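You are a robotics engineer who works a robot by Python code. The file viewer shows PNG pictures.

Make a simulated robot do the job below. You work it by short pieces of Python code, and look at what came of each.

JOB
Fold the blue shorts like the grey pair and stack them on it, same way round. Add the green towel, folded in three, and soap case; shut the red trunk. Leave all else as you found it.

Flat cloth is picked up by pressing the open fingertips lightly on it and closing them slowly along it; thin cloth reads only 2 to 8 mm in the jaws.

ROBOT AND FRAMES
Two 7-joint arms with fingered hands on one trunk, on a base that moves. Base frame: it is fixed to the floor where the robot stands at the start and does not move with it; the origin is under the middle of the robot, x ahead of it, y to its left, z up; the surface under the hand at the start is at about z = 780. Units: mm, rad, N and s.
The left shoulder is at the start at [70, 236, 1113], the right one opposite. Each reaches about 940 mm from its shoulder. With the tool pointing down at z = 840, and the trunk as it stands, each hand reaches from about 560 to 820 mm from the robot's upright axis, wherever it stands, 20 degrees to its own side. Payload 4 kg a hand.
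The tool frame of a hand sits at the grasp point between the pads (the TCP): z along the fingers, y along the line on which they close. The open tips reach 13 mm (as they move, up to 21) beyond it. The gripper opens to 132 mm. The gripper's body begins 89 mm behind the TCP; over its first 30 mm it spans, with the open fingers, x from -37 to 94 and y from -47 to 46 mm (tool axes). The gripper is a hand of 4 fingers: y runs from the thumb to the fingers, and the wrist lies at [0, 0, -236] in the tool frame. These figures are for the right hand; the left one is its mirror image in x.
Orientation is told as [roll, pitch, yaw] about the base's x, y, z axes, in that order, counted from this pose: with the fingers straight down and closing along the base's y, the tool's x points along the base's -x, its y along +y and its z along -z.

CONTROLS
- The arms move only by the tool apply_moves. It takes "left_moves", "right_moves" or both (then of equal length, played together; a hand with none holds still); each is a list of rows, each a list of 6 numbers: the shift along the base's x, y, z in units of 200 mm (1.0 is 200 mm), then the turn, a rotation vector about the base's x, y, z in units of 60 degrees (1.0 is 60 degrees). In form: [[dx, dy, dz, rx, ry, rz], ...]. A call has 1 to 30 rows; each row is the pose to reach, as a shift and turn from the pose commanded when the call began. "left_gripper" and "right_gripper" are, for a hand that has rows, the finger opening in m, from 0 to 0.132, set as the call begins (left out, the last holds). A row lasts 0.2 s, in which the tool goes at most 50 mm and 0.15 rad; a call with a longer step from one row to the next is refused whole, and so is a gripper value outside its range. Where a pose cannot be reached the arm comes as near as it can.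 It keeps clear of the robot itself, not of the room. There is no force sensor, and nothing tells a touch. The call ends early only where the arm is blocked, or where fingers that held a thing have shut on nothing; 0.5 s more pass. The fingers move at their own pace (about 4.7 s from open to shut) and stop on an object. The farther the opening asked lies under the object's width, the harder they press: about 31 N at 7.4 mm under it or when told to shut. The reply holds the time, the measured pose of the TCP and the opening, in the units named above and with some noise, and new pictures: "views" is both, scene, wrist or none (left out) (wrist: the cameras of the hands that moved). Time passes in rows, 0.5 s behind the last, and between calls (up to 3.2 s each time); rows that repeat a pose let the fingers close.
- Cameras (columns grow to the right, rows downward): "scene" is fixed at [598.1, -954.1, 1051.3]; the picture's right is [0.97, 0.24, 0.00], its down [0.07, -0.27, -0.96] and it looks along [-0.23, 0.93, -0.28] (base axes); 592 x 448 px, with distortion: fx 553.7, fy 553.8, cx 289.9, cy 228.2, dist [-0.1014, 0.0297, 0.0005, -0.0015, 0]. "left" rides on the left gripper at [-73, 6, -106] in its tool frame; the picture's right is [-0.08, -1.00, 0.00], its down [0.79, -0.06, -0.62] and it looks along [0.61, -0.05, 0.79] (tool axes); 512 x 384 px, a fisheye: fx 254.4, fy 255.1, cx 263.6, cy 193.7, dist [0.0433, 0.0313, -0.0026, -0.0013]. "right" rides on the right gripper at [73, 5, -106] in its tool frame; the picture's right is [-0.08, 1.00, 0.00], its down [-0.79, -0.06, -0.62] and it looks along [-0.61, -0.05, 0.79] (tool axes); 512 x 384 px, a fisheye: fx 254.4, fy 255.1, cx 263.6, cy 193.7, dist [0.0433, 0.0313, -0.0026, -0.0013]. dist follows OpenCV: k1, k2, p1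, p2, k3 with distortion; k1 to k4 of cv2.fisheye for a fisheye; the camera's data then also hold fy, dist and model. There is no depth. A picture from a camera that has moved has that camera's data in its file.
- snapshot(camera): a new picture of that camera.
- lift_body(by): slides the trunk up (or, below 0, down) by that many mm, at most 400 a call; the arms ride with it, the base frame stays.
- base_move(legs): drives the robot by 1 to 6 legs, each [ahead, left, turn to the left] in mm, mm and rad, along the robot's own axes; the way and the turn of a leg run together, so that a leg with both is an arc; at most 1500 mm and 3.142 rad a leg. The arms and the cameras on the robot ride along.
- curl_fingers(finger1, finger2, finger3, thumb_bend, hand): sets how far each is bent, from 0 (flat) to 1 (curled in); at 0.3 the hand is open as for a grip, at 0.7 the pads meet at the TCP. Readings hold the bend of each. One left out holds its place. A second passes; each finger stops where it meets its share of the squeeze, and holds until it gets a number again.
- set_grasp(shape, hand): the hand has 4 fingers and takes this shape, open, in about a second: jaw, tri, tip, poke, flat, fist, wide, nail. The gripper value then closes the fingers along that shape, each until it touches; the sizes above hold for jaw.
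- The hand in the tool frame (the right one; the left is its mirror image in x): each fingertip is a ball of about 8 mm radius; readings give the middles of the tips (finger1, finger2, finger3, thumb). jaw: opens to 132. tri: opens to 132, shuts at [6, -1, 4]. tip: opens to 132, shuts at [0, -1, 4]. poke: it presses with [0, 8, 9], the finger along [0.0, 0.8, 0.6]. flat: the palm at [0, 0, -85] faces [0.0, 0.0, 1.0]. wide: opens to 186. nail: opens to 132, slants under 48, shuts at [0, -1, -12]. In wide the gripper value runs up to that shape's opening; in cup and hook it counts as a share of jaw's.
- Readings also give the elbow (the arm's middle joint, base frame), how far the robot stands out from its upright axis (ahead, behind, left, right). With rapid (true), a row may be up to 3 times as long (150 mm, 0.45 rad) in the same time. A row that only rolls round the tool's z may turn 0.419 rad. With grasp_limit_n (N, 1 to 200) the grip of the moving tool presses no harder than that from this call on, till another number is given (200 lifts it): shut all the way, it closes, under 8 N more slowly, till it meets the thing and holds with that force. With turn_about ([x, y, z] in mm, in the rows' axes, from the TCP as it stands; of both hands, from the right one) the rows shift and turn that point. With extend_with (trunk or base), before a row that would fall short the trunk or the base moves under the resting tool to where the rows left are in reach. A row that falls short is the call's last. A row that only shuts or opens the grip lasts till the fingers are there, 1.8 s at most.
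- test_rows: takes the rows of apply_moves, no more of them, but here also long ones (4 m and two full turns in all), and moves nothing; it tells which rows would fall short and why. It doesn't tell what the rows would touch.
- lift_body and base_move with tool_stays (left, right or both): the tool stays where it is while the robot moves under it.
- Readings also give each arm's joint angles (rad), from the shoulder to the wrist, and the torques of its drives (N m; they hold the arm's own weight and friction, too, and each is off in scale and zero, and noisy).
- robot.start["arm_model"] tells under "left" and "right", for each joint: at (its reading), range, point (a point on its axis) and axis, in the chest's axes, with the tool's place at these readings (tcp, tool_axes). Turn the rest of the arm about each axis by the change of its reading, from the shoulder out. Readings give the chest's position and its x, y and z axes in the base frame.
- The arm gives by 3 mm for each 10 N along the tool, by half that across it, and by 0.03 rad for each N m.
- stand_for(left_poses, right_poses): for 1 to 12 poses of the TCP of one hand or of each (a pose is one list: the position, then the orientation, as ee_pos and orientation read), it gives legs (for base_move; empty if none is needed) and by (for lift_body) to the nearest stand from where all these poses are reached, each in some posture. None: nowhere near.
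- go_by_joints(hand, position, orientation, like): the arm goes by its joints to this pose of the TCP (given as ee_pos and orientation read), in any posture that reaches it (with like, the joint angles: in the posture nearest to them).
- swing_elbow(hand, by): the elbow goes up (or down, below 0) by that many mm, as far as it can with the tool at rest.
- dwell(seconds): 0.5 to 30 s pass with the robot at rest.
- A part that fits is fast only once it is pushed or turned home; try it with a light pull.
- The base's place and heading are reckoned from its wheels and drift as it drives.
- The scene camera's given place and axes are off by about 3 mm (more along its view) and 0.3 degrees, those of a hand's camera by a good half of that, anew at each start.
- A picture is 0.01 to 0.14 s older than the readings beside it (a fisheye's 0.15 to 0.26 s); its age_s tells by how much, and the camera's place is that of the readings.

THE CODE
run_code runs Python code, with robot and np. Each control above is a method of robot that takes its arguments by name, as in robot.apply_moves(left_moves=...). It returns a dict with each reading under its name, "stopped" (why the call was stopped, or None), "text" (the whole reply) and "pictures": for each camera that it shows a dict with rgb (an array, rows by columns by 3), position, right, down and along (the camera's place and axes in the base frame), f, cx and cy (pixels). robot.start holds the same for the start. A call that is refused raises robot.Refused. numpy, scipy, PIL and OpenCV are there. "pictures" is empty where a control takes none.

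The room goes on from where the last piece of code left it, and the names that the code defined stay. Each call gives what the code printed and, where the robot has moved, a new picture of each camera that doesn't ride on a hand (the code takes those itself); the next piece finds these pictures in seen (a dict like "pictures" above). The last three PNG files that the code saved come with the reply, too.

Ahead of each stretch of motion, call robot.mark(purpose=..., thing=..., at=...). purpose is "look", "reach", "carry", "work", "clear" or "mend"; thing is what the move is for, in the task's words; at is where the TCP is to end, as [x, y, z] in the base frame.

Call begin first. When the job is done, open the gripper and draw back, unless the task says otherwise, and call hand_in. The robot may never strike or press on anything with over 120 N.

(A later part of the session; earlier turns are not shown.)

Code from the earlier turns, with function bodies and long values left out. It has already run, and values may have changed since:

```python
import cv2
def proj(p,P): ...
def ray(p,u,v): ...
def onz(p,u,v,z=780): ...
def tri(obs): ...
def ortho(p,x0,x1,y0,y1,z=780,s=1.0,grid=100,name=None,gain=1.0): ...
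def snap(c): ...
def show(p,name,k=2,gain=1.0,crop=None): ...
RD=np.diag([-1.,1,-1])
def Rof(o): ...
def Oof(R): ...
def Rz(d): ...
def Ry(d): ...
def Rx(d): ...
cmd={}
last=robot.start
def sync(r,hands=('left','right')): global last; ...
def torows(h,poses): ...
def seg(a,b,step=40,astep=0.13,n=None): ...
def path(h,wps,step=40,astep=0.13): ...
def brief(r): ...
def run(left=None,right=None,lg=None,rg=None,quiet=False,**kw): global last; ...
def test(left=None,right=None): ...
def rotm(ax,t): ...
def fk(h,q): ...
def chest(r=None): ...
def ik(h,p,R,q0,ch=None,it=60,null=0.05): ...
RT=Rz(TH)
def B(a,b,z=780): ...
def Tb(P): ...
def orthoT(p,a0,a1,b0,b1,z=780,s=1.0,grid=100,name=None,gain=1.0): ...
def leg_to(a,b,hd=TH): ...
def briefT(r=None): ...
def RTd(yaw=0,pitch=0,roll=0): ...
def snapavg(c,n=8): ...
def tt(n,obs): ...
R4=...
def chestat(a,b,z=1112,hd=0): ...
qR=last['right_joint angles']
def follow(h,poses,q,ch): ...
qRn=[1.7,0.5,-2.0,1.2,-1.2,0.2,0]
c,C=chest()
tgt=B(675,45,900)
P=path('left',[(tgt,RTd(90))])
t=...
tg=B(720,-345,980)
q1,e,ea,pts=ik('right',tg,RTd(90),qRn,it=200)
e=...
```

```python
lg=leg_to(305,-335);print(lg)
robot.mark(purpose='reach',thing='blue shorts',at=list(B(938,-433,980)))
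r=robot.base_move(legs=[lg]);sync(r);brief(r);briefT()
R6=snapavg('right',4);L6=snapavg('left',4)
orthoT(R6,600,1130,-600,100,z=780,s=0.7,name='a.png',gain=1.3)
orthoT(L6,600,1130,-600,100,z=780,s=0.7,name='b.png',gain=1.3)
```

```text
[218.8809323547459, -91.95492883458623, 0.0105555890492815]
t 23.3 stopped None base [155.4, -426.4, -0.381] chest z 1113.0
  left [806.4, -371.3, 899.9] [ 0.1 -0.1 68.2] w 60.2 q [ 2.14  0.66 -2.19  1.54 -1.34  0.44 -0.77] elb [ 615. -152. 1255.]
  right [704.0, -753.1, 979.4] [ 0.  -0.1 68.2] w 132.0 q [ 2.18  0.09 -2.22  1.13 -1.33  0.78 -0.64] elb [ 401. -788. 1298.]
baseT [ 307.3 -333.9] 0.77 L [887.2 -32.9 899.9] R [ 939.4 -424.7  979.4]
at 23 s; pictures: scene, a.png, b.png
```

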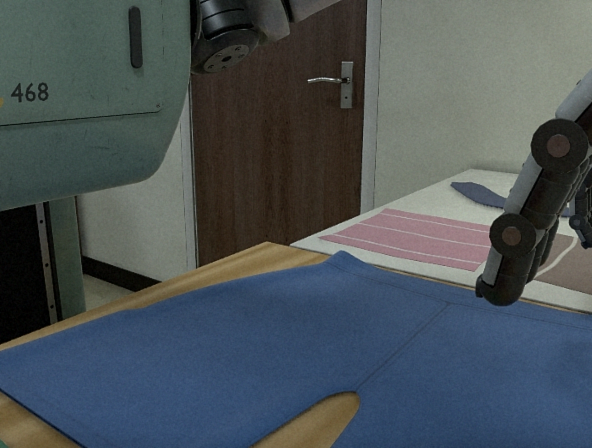

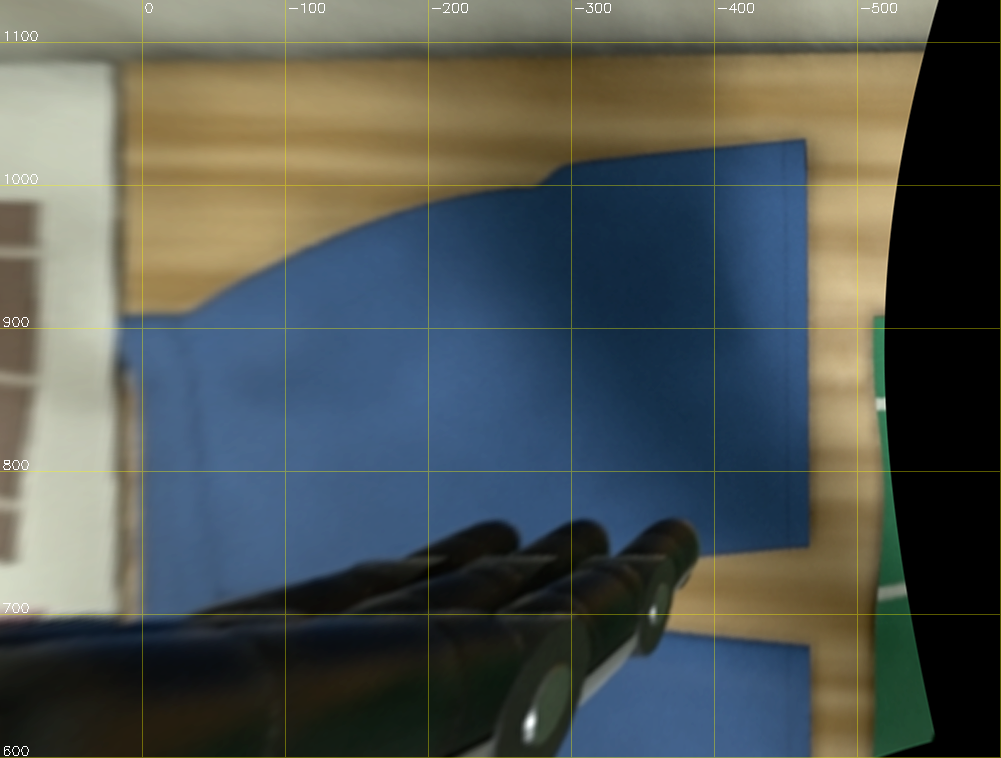

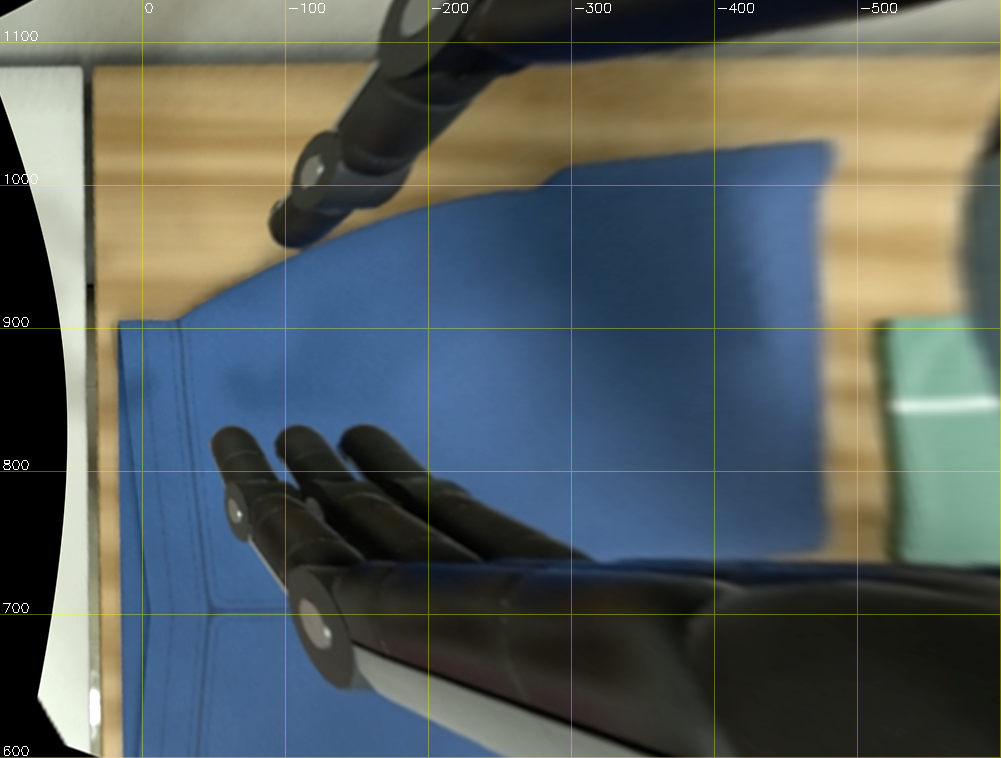

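```python
def force(h,r,r0):
    c,C=chest(r);tp,tR,pts,axs=fk(h,r[h+'_joint angles'])
    J=np.cross(axs,tp-pts)/1000
    dt=np.array(r[h+'_joint torques'])-np.array(r0[h+'_joint torques'])
    F=np.linalg.lstsq(J,-dt,rcond=None)[0]
    return np.round(RT.T@C@F,1)
PL=path('left',[(B(868,-30,803),RTd(90),12)])
PR=path('right',[(B(988,-420,860),RTd(90),25),(B(988,-420,803),RTd(90),14)])
t=test(left=PL+[PL[-1]]*(len(PR)-len(PL)),right=PR)
if 'every row' in t['text']:
    robot.mark(purpose='reach',thing='blue shorts',at=list(B(988,-420,790)))
    r=run(left=PL,right=PR,rg=60,lg=60);briefT();r0=r
    print(r['right_fingertips'],r['left_fingertips'])
    R7=snapavg('right',3);L7=snapavg('left',3);show(R7,'a.png',gain=1.5);show(L7,'b.png',gain=1.3)
```

```text
every row is in reach
left fingertips at the last pose, as now bent (base frame): [[762.0, -326.0, 799.0], [754.0, -347.0, 799.0], [745.0, -369.0, 799.0], [826.0, -377.0, 800.0]]
right fingertips at the last pose, as now bent (base frame): [[674.0, -760.0, 798.0], [682.0, -738.0, 798.0], [691.0, -717.0, 798.0], [820.0, -796.0, 800.0]]
t 26.5 stopped None base [155.5, -426.5, -0.381] chest z 1112.9
  left [788.9, -362.1, 803.2] [ 0.1 -0.1 67.7] w 60.2 q [ 1.98  0.72 -2.2   1.64 -1.2   0.27 -0.7 ] elb [ 629. -137. 1206.]
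  right [751.3, -767.3, 802.8] [-0.3  0.2 67.3] w 59.4 q [ 1.81  0.   -2.26  0.87 -1.16  0.61 -0.65] elb [ 455. -779. 1178.]
baseT [ 307.5 -334. ] 0.77 L [867.5 -31.1 803.2] R [ 988.5 -419.7  802.8]
[[22.2, 38.5, 4.1], [0.0, 38.5, 5.7], [-22.2, 38.4, 4.8], [0.3, -39.8, 4.6]] [[-23.6, 37.8, 6.1], [-0.3, 38.1, 5.3], [23.7, 37.9, 5.4], [0.2, -40.2, 4.0]]
at 27 s; pictures: scene, a.png, b.png
```

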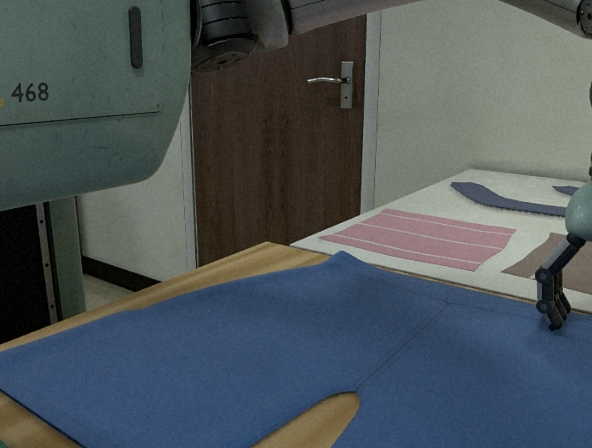

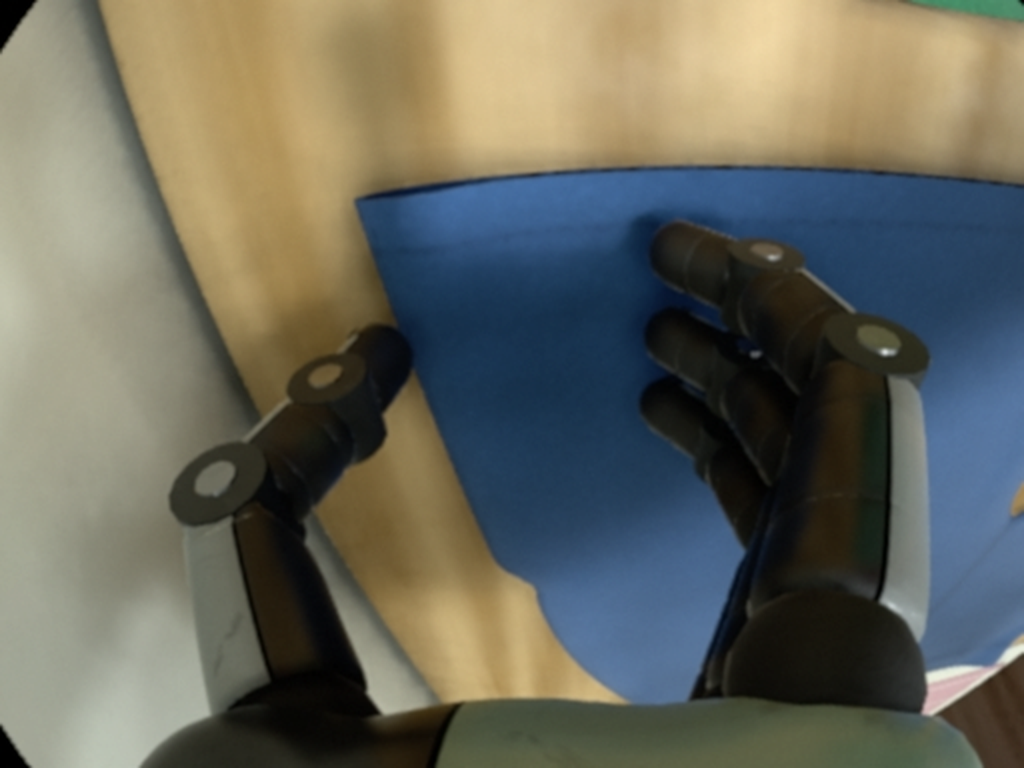

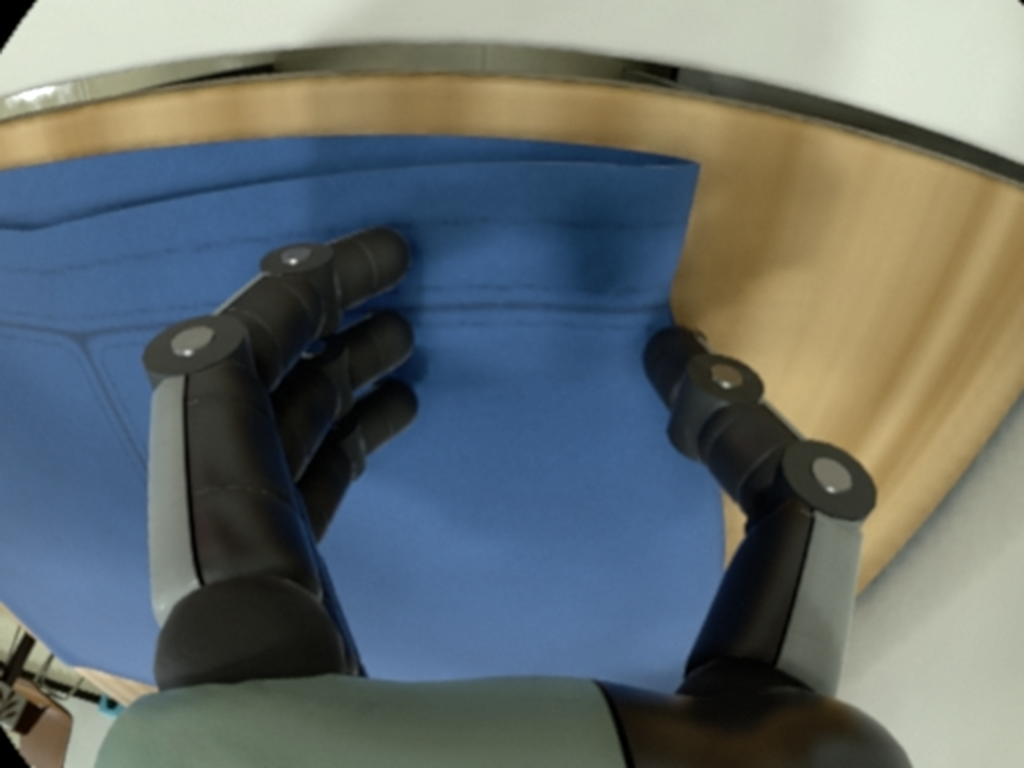

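```python
def height_scan(p1,p2,a0,a1,b0,b1,zs):
    out=[]
    for z in zs:
        i1=orthoT(p1,a0,a1,b0,b1,z=z,s=1,grid=0).astype(float).mean(2);i2=orthoT(p2,a0,a1,b0,b1,z=z,s=1,grid=0).astype(float).mean(2)
        f=lambda i:(cv2.GaussianBlur(i,(0,0),1.5)-cv2.GaussianBlur(i,(0,0),5))
        i1=f(i1);i2=f(i2);out.append(np.corrcoef(i1.ravel(),i2.ravel())[0,1])
    k=int(np.argmax(out));return zs[k],round(out[k],2)
zs=np.arange(765,800,1.)
print('R hem edge',height_scan(R6,R7,900,1000,-475,-450,zs))
print('R corner',height_scan(R6,R7,1015,1050,-475,-445,zs))
print('R wood',height_scan(R6,R7,1040,1080,-480,-440,zs))
print('L corner',height_scan(L6,L7,880,925,-15,25,zs))
print('L table edge',height_scan(L6,L7,800,960,25,45,zs))
print('L wood',height_scan(L6,L7,930,1040,-15,25,zs))
orthoT(R7,900,1100,-520,-320,z=780,s=0.3,grid=20,name='a.png',gain=1.4)
orthoT(L7,780,980,-130,70,z=780,s=0.3,grid=20,name='b.png',gain=1.3)
```

```text
R hem edge (np.float64(799.0), np.float64(0.88))
R corner (np.float64(798.0), np.float64(0.77))
R wood (np.float64(775.0), np.float64(0.83))
L corner (np.float64(786.0), np.float64(0.79))
L table edge (np.float64(774.0), np.float64(0.96))
L wood (np.float64(779.0), np.float64(0.36))
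at 27 s; pictures: a.png, b.png
```

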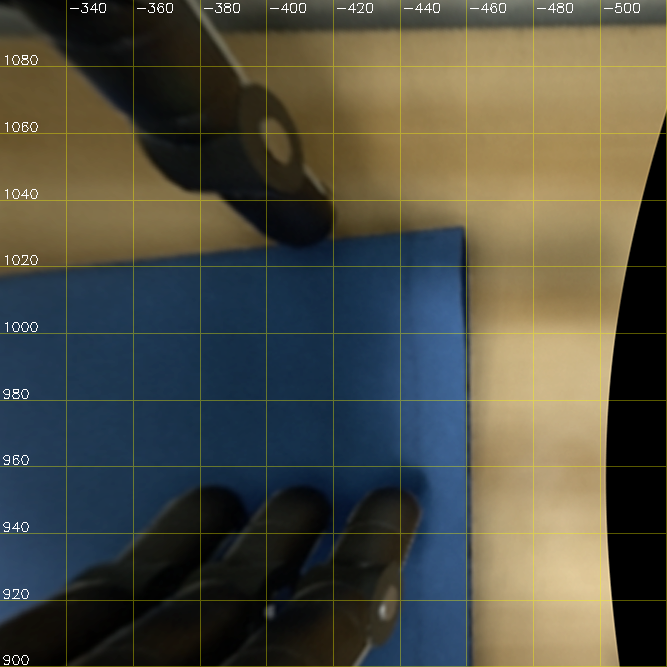

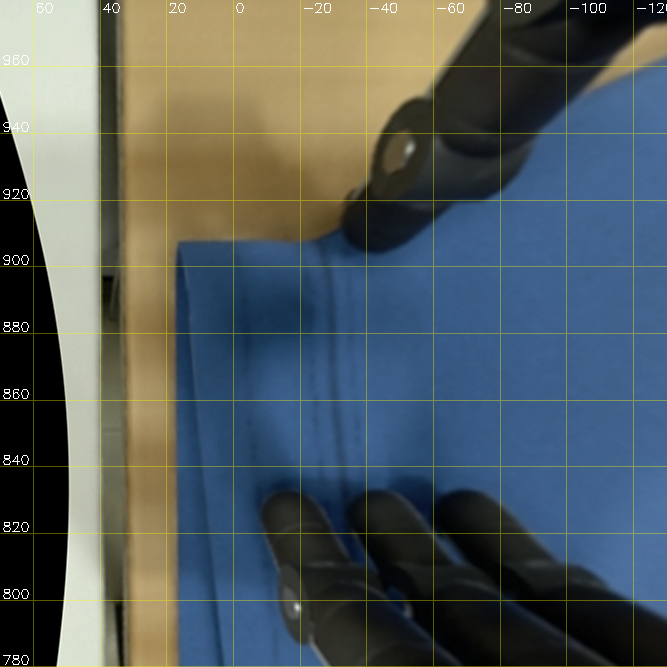

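```python
def rep(r,r0,hs=('left','right')):
    for h in hs: print(h,Tb(r[h+'_ee_pos']),'cmd',Tb(cmd[h][0]),'F',force(h,r,r0),'w',r[h+'_grip_width'],'tips',r[h+'_fingertips'])
r=run(left=path('left',[(B(867,-30,790),RTd(90),5)]),right=path('right',[(B(987,-418,790),RTd(90),5)]),quiet=True);rep(r,r0)
show(snapavg('right',3),'a.png',gain=1.5);show(snapavg('left',3),'b.png',gain=1.3)
```

```text
left [866.5 -31.9 796.7] cmd [867. -30. 790.] F [-0.8  1.1 12.5] w 60.2 tips [[-23.6, 37.8, 6.1], [-0.3, 38.1, 5.3], [23.7, 37.9, 5.4], [0.2, -40.2, 4.0]]
right [ 986.3 -418.1  793.5] cmd [ 987. -418.  790.] F [-0.3 -0.8  6.8] w 59.1 tips [[23.3, 36.9, 4.9], [0.0, 38.5, 5.7], [-22.2, 38.4, 4.8], [0.3, -39.8, 4.6]]
at 28 s; pictures: scene, a.png, b.png
```

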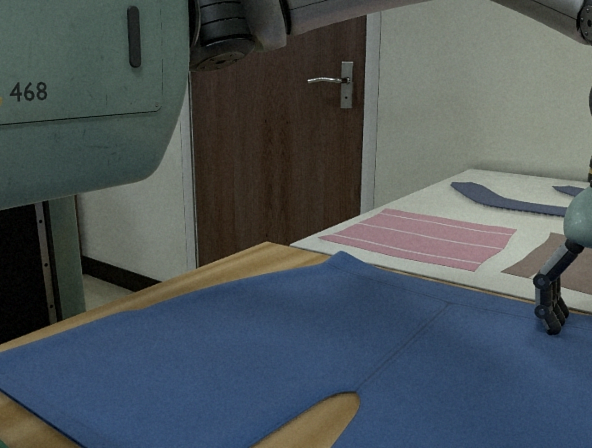

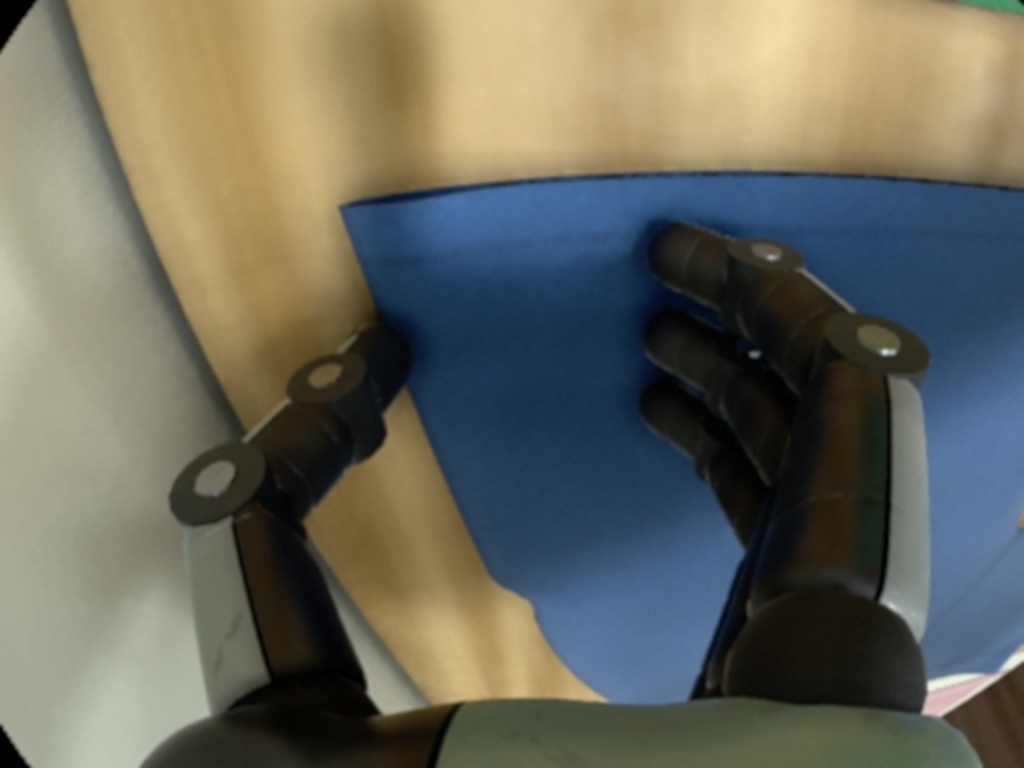

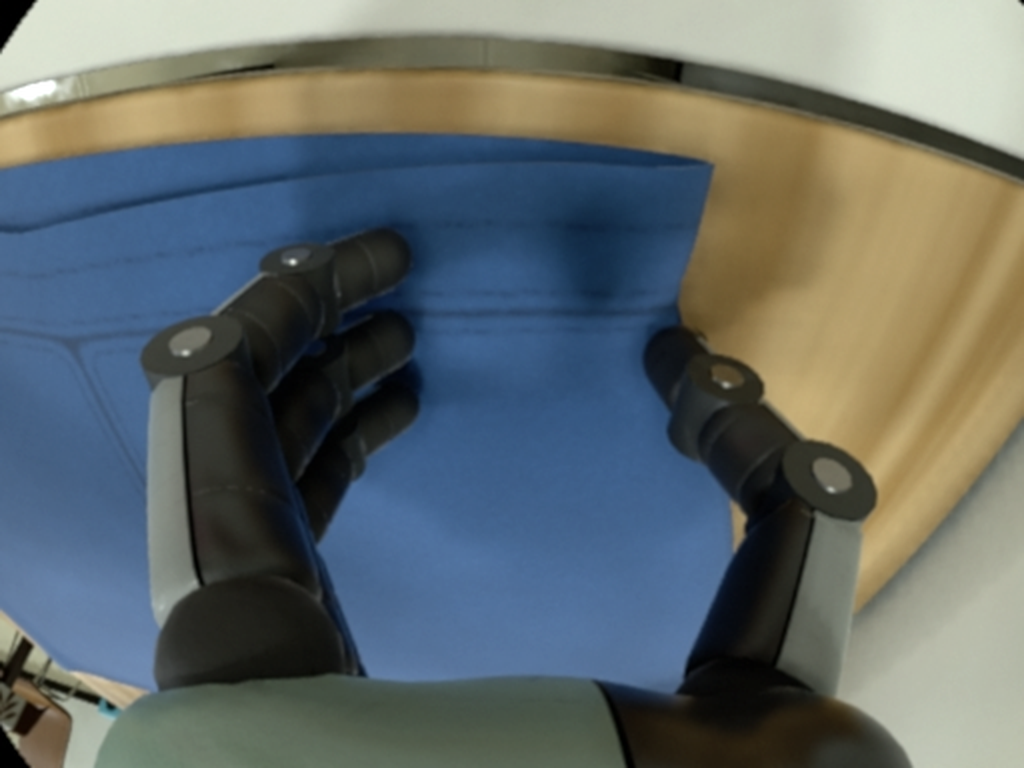

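```python
def RL(lean,yaw=90): return RT@Ry(lean)@Rz(yaw)@RD
def pinch_rows(h,z,d,R,n=11,hold=3):
    p=RT.T@cmd[h][0]
    rows=[(B(p[0]+d[0]*(i+1)/n,p[1]+d[1]*(i+1)/n,z),R) for i in range(n)]
    return rows+[rows[-1]]*hold
robot.mark(purpose='reach',thing='blue shorts',at=list(B(959,-418,790)))
r=run(left=pinch_rows('left',792.5,(-28,0),RL(1.2)),right=pinch_rows('right',790,(-28,0),RL(1.2)),lg=0,rg=0,quiet=True);rep(r,r0)
show(snapavg('right',3),'a.png',gain=1.5);show(snapavg('left',3),'b.png',gain=1.3)
```

```text
left [838.4 -32.3 797.3] cmd [839.  -30.  792.5] F [-0.9 -1.8  8.8] w 0.0 tips [[-22.8, 3.3, 5.2], [0.8, 7.6, 4.8], [22.8, 1.1, 4.7], [0.6, -13.9, 4.3]]
right [ 958.9 -416.7  794.3] cmd [ 959. -418.  790.] F [1.  0.5 9.1] w 0.0 tips [[23.1, -6.8, -0.4], [0.7, 9.8, 7.6], [-22.9, -1.1, 3.6], [0.2, -8.4, 2.0]]
at 31 s; pictures: scene, a.png, b.png
```

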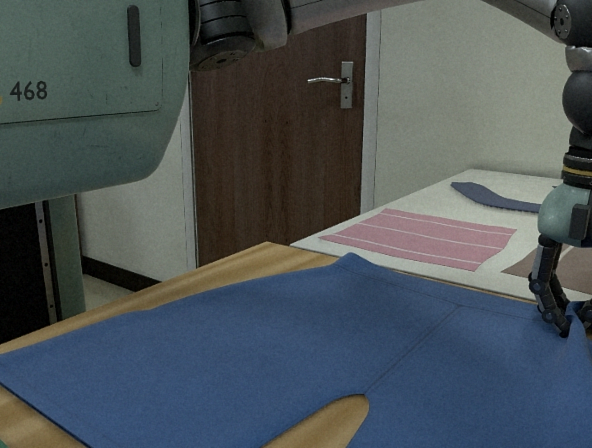

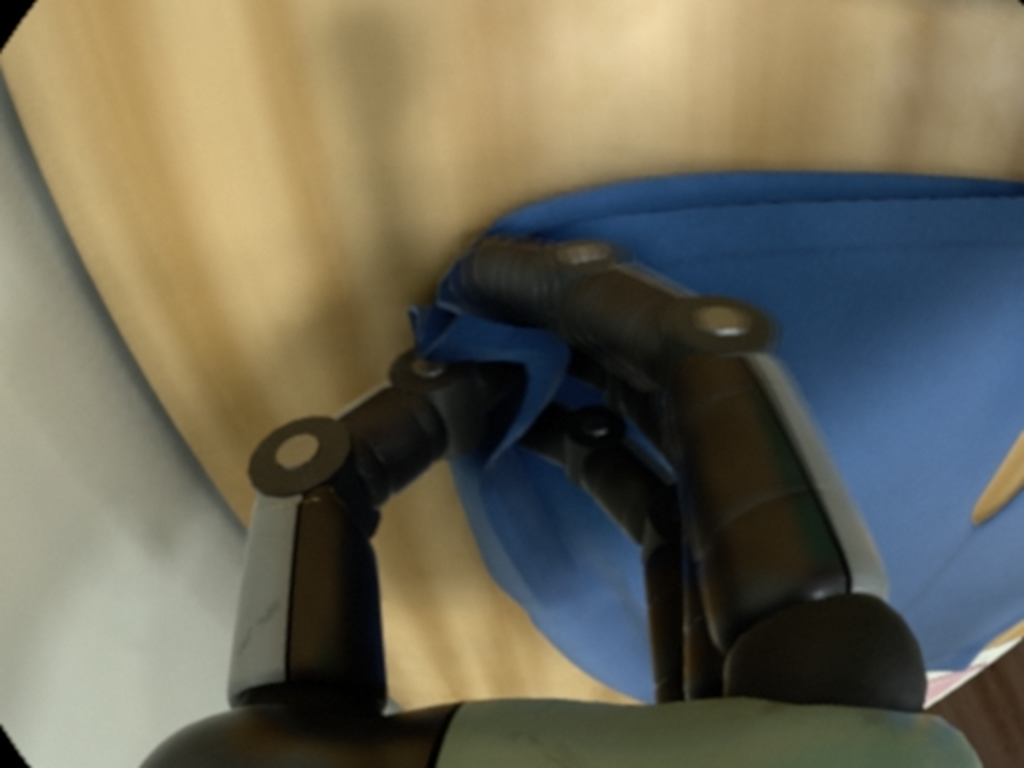

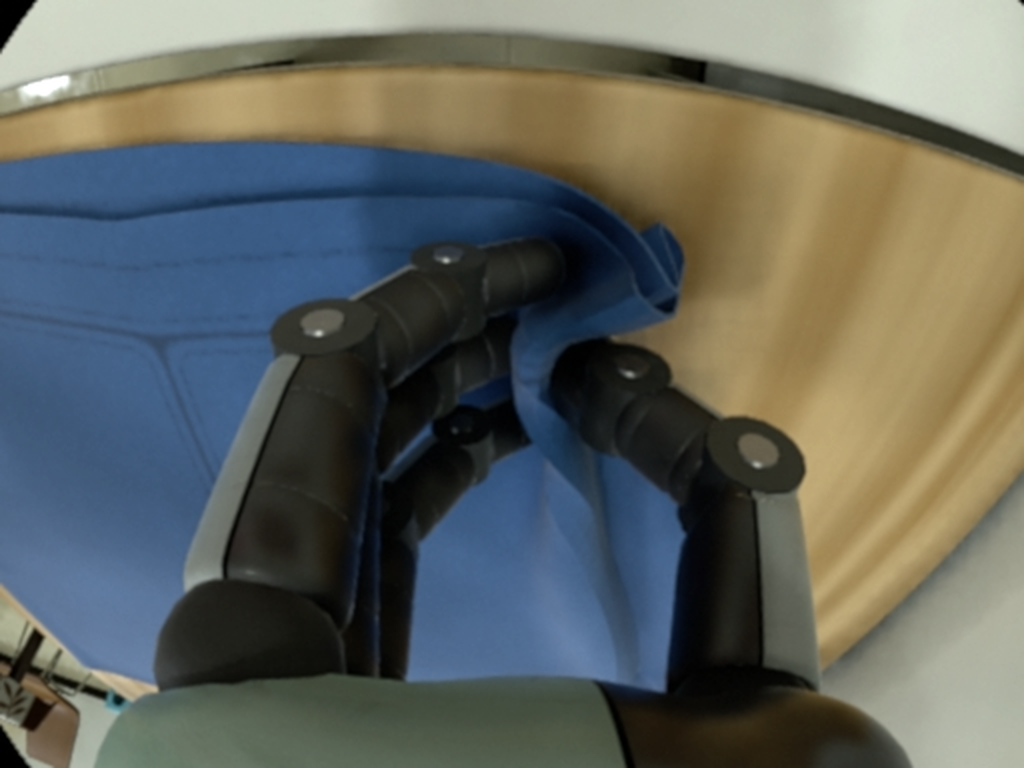

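```python
AC=714
def arc(b,r,angs,z0=794,k=0.95,lean=lambda t:0): return [(B(AC+r*np.cos(np.radians(t)),b,z0+k*r*np.sin(np.radians(t))),RL(lean(t))) for t in angs]
angs=[3,7,12,18,24,30,36,42,48,54,60,66,72]
PL=arc(-30,124,angs,z0=797,k=1.0);PR=arc(-418,243,angs)
t=test(left=PL,right=PR)
if 'every row' in t['text']:
    robot.mark(purpose='work',thing='blue shorts',at=list(PR[-1][0]))
    r=run(left=PL,right=PR);rep(r,r0)
    show(snapavg('right',3),'a.png',gain=1.5);show(snapavg('left',3),'b.png',gain=1.3)
```

```text
every row is in reach
left fingertips at the last pose, as now bent (base frame): [[692.0, -297.0, 914.0], [675.0, -314.0, 911.0], [675.0, -340.0, 912.0], [692.0, -322.0, 913.0]]
right fingertips at the last pose, as now bent (base frame): [[567.0, -713.0, 1015.0], [558.0, -684.0, 1007.0], [578.0, -668.0, 1011.0], [575.0, -692.0, 1012.0]]
t 34.4 stopped None base [155.5, -426.5, -0.381] chest z 1112.6
  left [681.5, -318.4, 916.1] [-0.2  0.1 67.3] w 0.0 q [ 2.39  0.93 -2.23  2.11 -1.36  0.4  -0.51] elb [ 563.  -55. 1267.]
  right [567.6, -688.3, 1013.6] [-0.1  0.  67.5] w 0.0 q [ 2.44  0.34 -2.06  1.83 -1.21  0.74 -0.14] elb [ 307. -840. 1361.]
left [751.5 -32.1 916.1] cmd [752.3 -30.  914.9] F [-6.5  2.7 15.2] w 0.0 tips [[-23.3, -5.1, 1.2], [-0.4, 8.7, 6.3], [22.9, -2.6, 2.7], [-0.5, -10.2, 3.6]]
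right [ 788.5 -417.3 1013.6] cmd [ 789.1 -418.  1013.6] F [-6.3 -5.9 14.7] w 0.0 tips [[23.1, -8.8, -0.8], [0.2, 11.3, 8.1], [-22.9, -1.1, 3.6], [-0.1, -5.6, 0.9]]
at 35 s; pictures: scene, a.png, b.png
```

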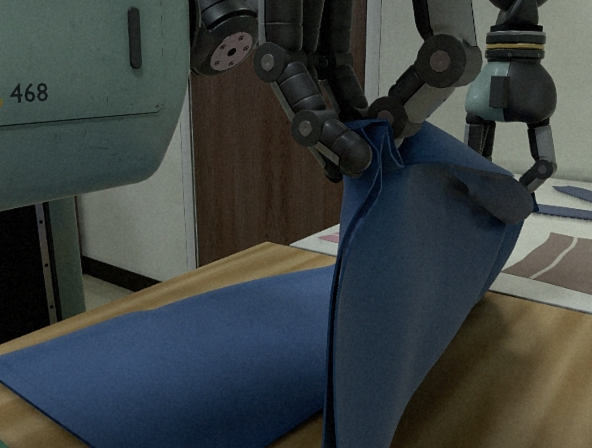

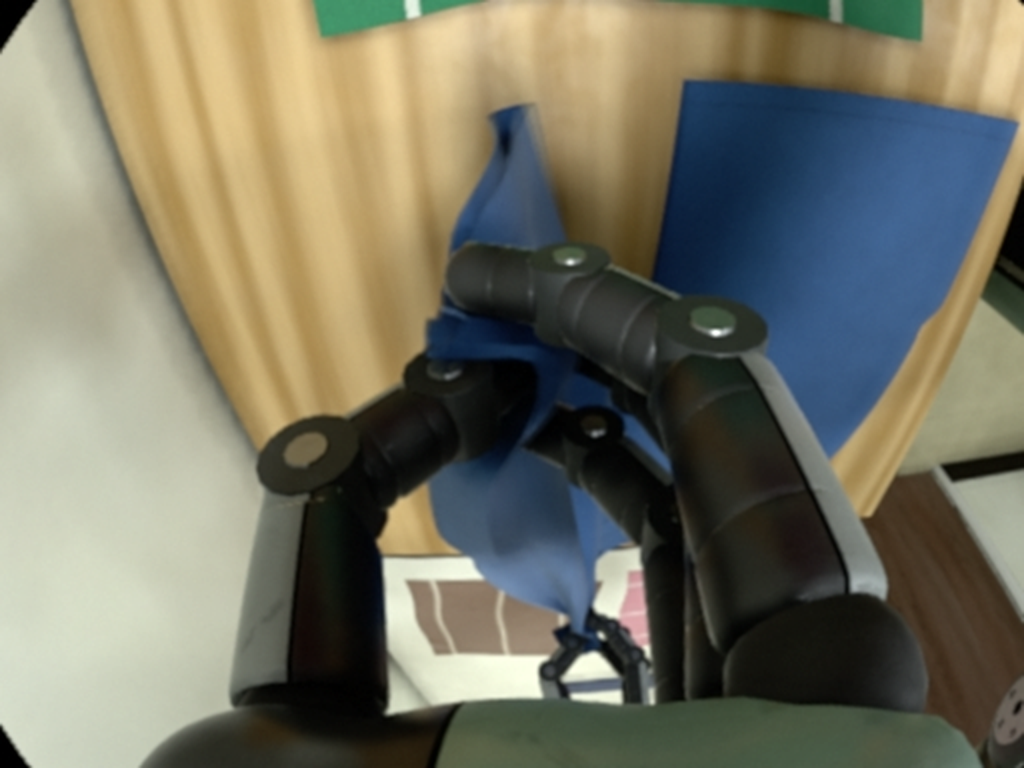

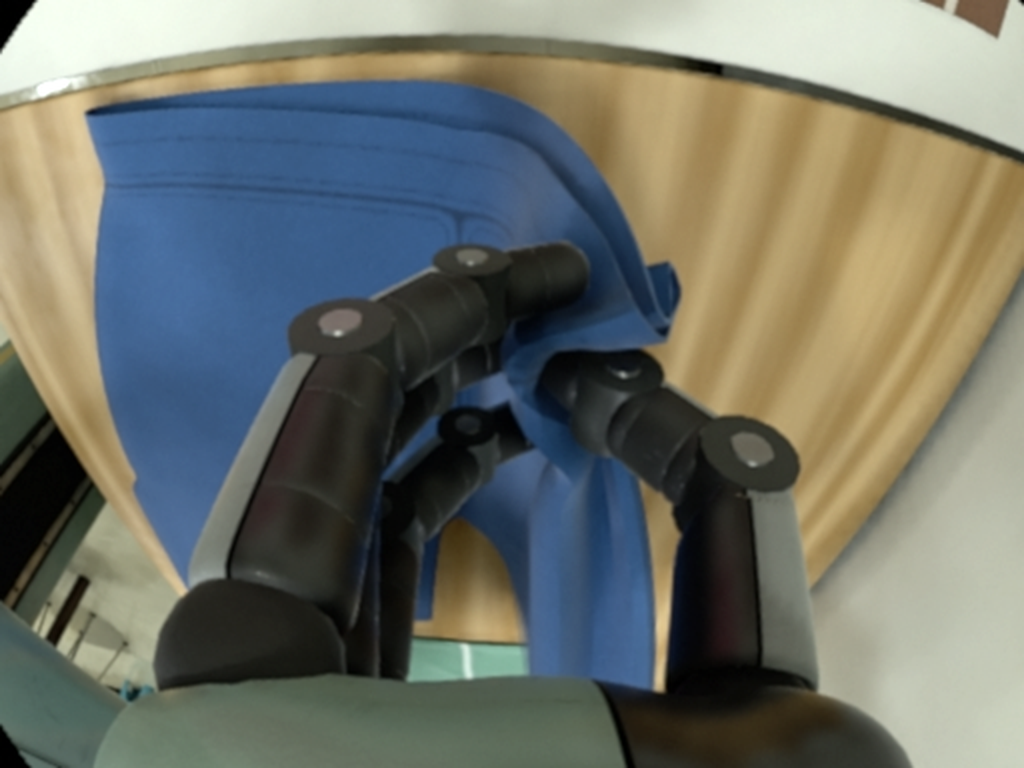

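```python
angs=[78,84,90,96]
PL=arc(-30,124,angs,z0=797,k=1.0);PR=arc(-418,243,angs)
t=test(left=PL,right=PR)
if 'every row' in t['text']:
    robot.mark(purpose='work',thing='blue shorts',at=list(PR[-1][0]))
    r=run(left=PL,right=PR)
    lg=leg_to(45,-325);print(lg)
    r=robot.base_move(legs=[lg],tool_stays='both');sync(r);brief(r);briefT()
    R8=snapavg('right',3);L8=snapavg('left',3)
    orthoT(R8,330,900,-600,100,z=782,s=0.7,name='a.png',gain=1.3)
    orthoT(L8,330,900,-600,100,z=782,s=0.7,name='b.png',gain=1.3)
```

```text
every row is in reach
left fingertips at the last pose, as now bent (base frame): [[648.0, -278.0, 920.0], [626.0, -294.0, 915.0], [629.0, -320.0, 918.0], [644.0, -302.0, 918.0]]
right fingertips at the last pose, as now bent (base frame): [[474.0, -675.0, 1025.0], [464.0, -645.0, 1016.0], [486.0, -629.0, 1021.0], [480.0, -652.0, 1023.0]]
t 38.1 stopped None base [155.5, -426.5, -0.381] chest z 1113.8
  left [635.0, -298.9, 921.0] [-0.2  0.  67.4] w 0.0 q [ 2.46  1.03 -2.2   2.29 -1.41  0.41 -0.42] elb [ 545.  -23. 1257.]
  right [475.1, -650.5, 1023.7] [-0.1 -0.1 67.4] w 0.0 q [ 2.51  0.47 -1.88  2.16 -1.2   0.76  0.14] elb [ 264. -867. 1370.]
[-262.3967495661344, 10.75541723099313, -0.013444410950718522]
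t 44.1 stopped None base [-88.6, -316.9, -0.387] chest z 1113.7
  left [628.3, -292.3, 921.9] [-0.1  0.1 67.6] w 0.0 q [ 2.1   0.42 -2.33  1.13 -1.31  0.65 -0.95] elb [ 379. -124. 1262.]
  right [472.1, -643.9, 1023.3] [ 0.1 -0.1 67.8] w 0.0 q [ 2.28 -0.04 -2.44  1.02 -1.21  1.05 -0.64] elb [ 155. -634. 1322.]
baseT [  40.  -326.6] 0.43 L [692.4 -28.4 921.9] R [ 683.3 -413.  1023.3]
at 45 s; pictures: scene, a.png, b.png
```

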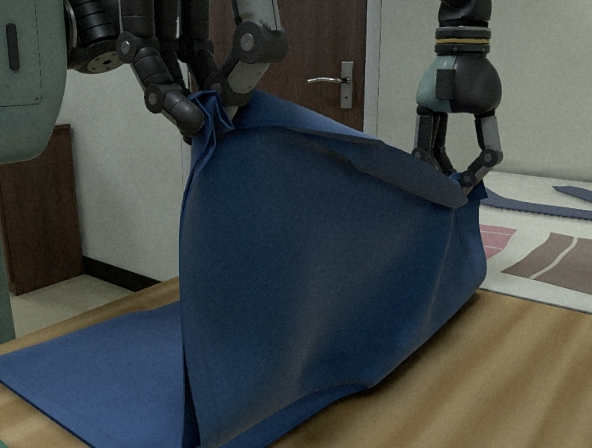

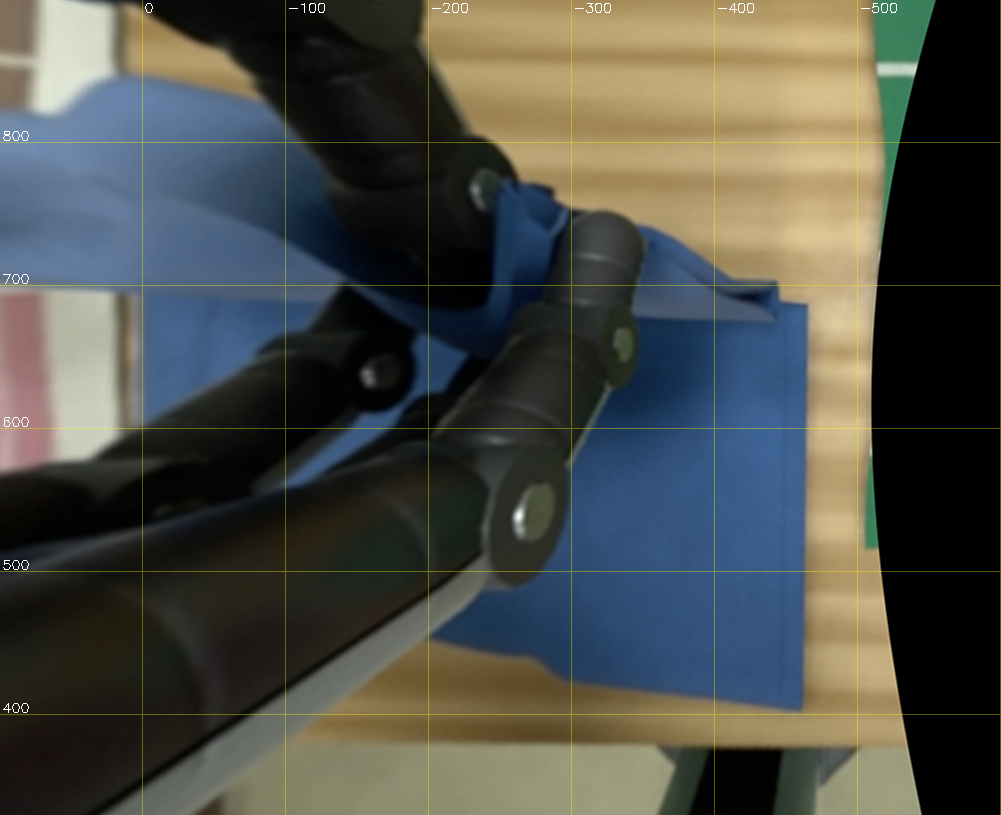

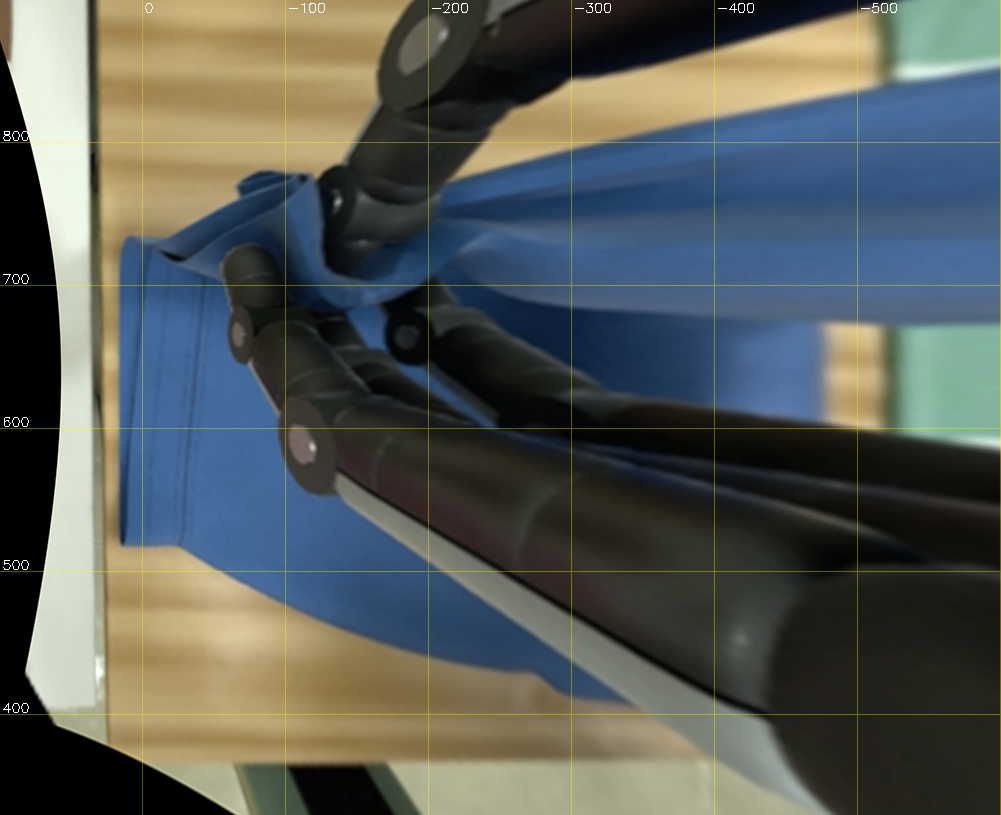

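```python
def arc2(h,end,n,ac,zc,lean1,k0=0):
    p=RT.T@cmd[h][0]; t0=np.arctan2(p[2]-zc,p[0]-ac); r0_=np.hypot(p[2]-zc,p[0]-ac)
    t1=np.arctan2(end[2]-zc,end[0]-ac); r1=np.hypot(end[2]-zc,end[0]-ac); out=[]
    for i in range(1,n+1):
        s=i/n;t=t0+(t1-t0)*s;rr=r0_+(r1-r0_)*s
        out.append((B(ac+rr*np.cos(t),p[1]+(end[1]-p[1])*s,zc+rr*np.sin(t)),RL(k0+(lean1-k0)*s)))
    return out
PL=arc2('left',(598,-32,822),13,718,795,-18);PR=arc2('right',(486,-418,830),13,725,795,-18)
t=test(left=PL,right=PR)
if 'every row' in t['text']:
    robot.mark(purpose='work',thing='blue shorts',at=list(PR[-1][0]))
    r=run(left=PL,right=PR)
    R9=snapavg('right',3);L9=snapavg('left',3);show(R9,'a.png',gain=1.5);show(L9,'b.png',gain=1.3)
```

```text
every row is in reach
left fingertips at the last pose, as now bent (base frame): [[553.0, -240.0, 822.0], [532.0, -256.0, 813.0], [534.0, -282.0, 820.0], [548.0, -263.0, 822.0]]
right fingertips at the last pose, as now bent (base frame): [[287.0, -597.0, 834.0], [280.0, -569.0, 819.0], [300.0, -552.0, 828.0], [293.0, -574.0, 831.0]]
t 48.5 stopped None base [-88.5, -317.0, -0.387] chest z 1114.1
  left [538.5, -259.7, 822.3] [-18.    0.1  67.2] w 0.0 q [ 2.02  0.93 -2.14  1.98 -1.11 -0.1  -0.57] elb [ 361.   37. 1199.]
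  right [289.2, -571.6, 830.7] [-18.1   0.   67.6] w 0.0 q [ 2.15  0.35 -2.14  2.3  -1.05 -0.11  0.28] elb [ 117. -757. 1285.]
at 49 s; pictures: scene, a.png, b.png
```

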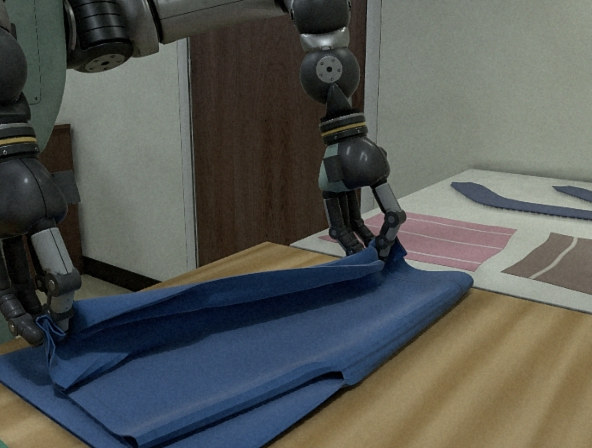

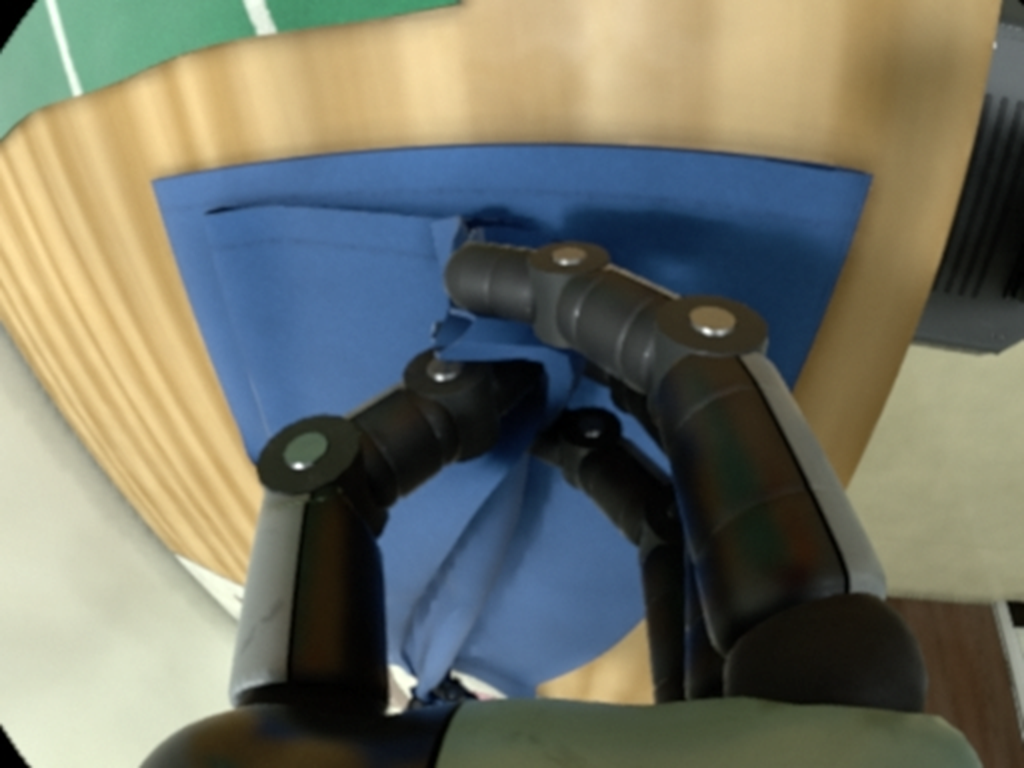

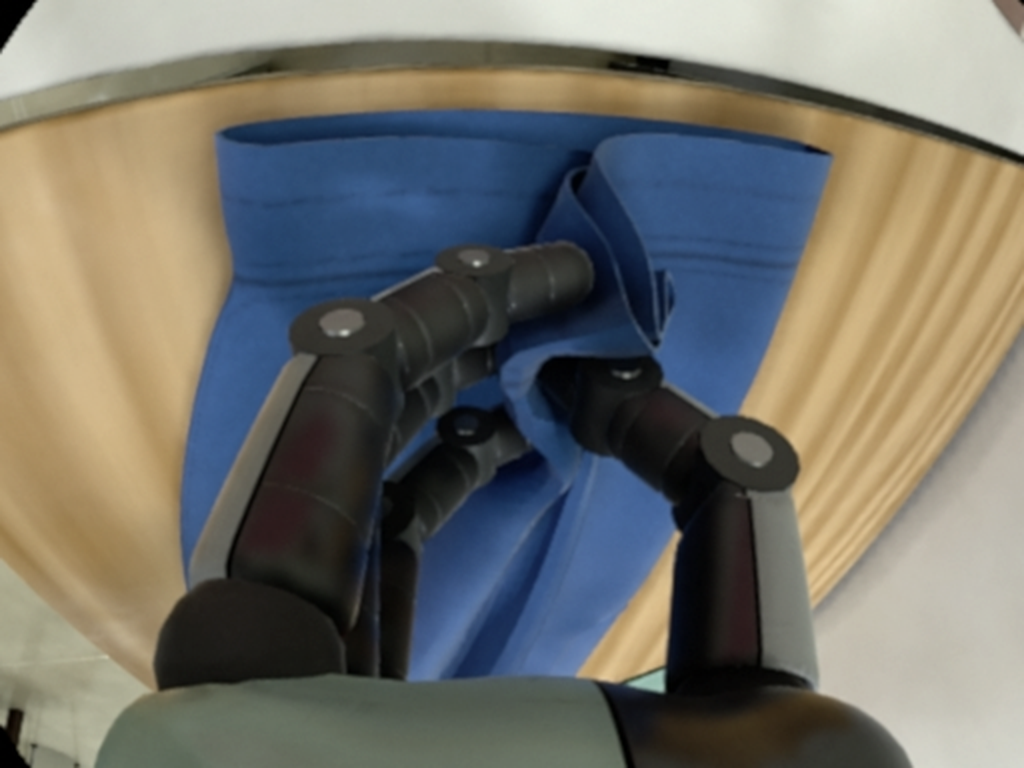

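```python
S9=snapavg('scene',4);show(S9,'c.png',gain=1.5)
orthoT(R9,350,780,-520,-150,z=786,s=0.5,grid=50,name='a.png',gain=1.4)
orthoT(L9,450,800,-250,80,z=788,s=0.45,grid=50,name='b.png',gain=1.3)
```

```text
at 49 s; pictures: c.png, a.png, b.png
```

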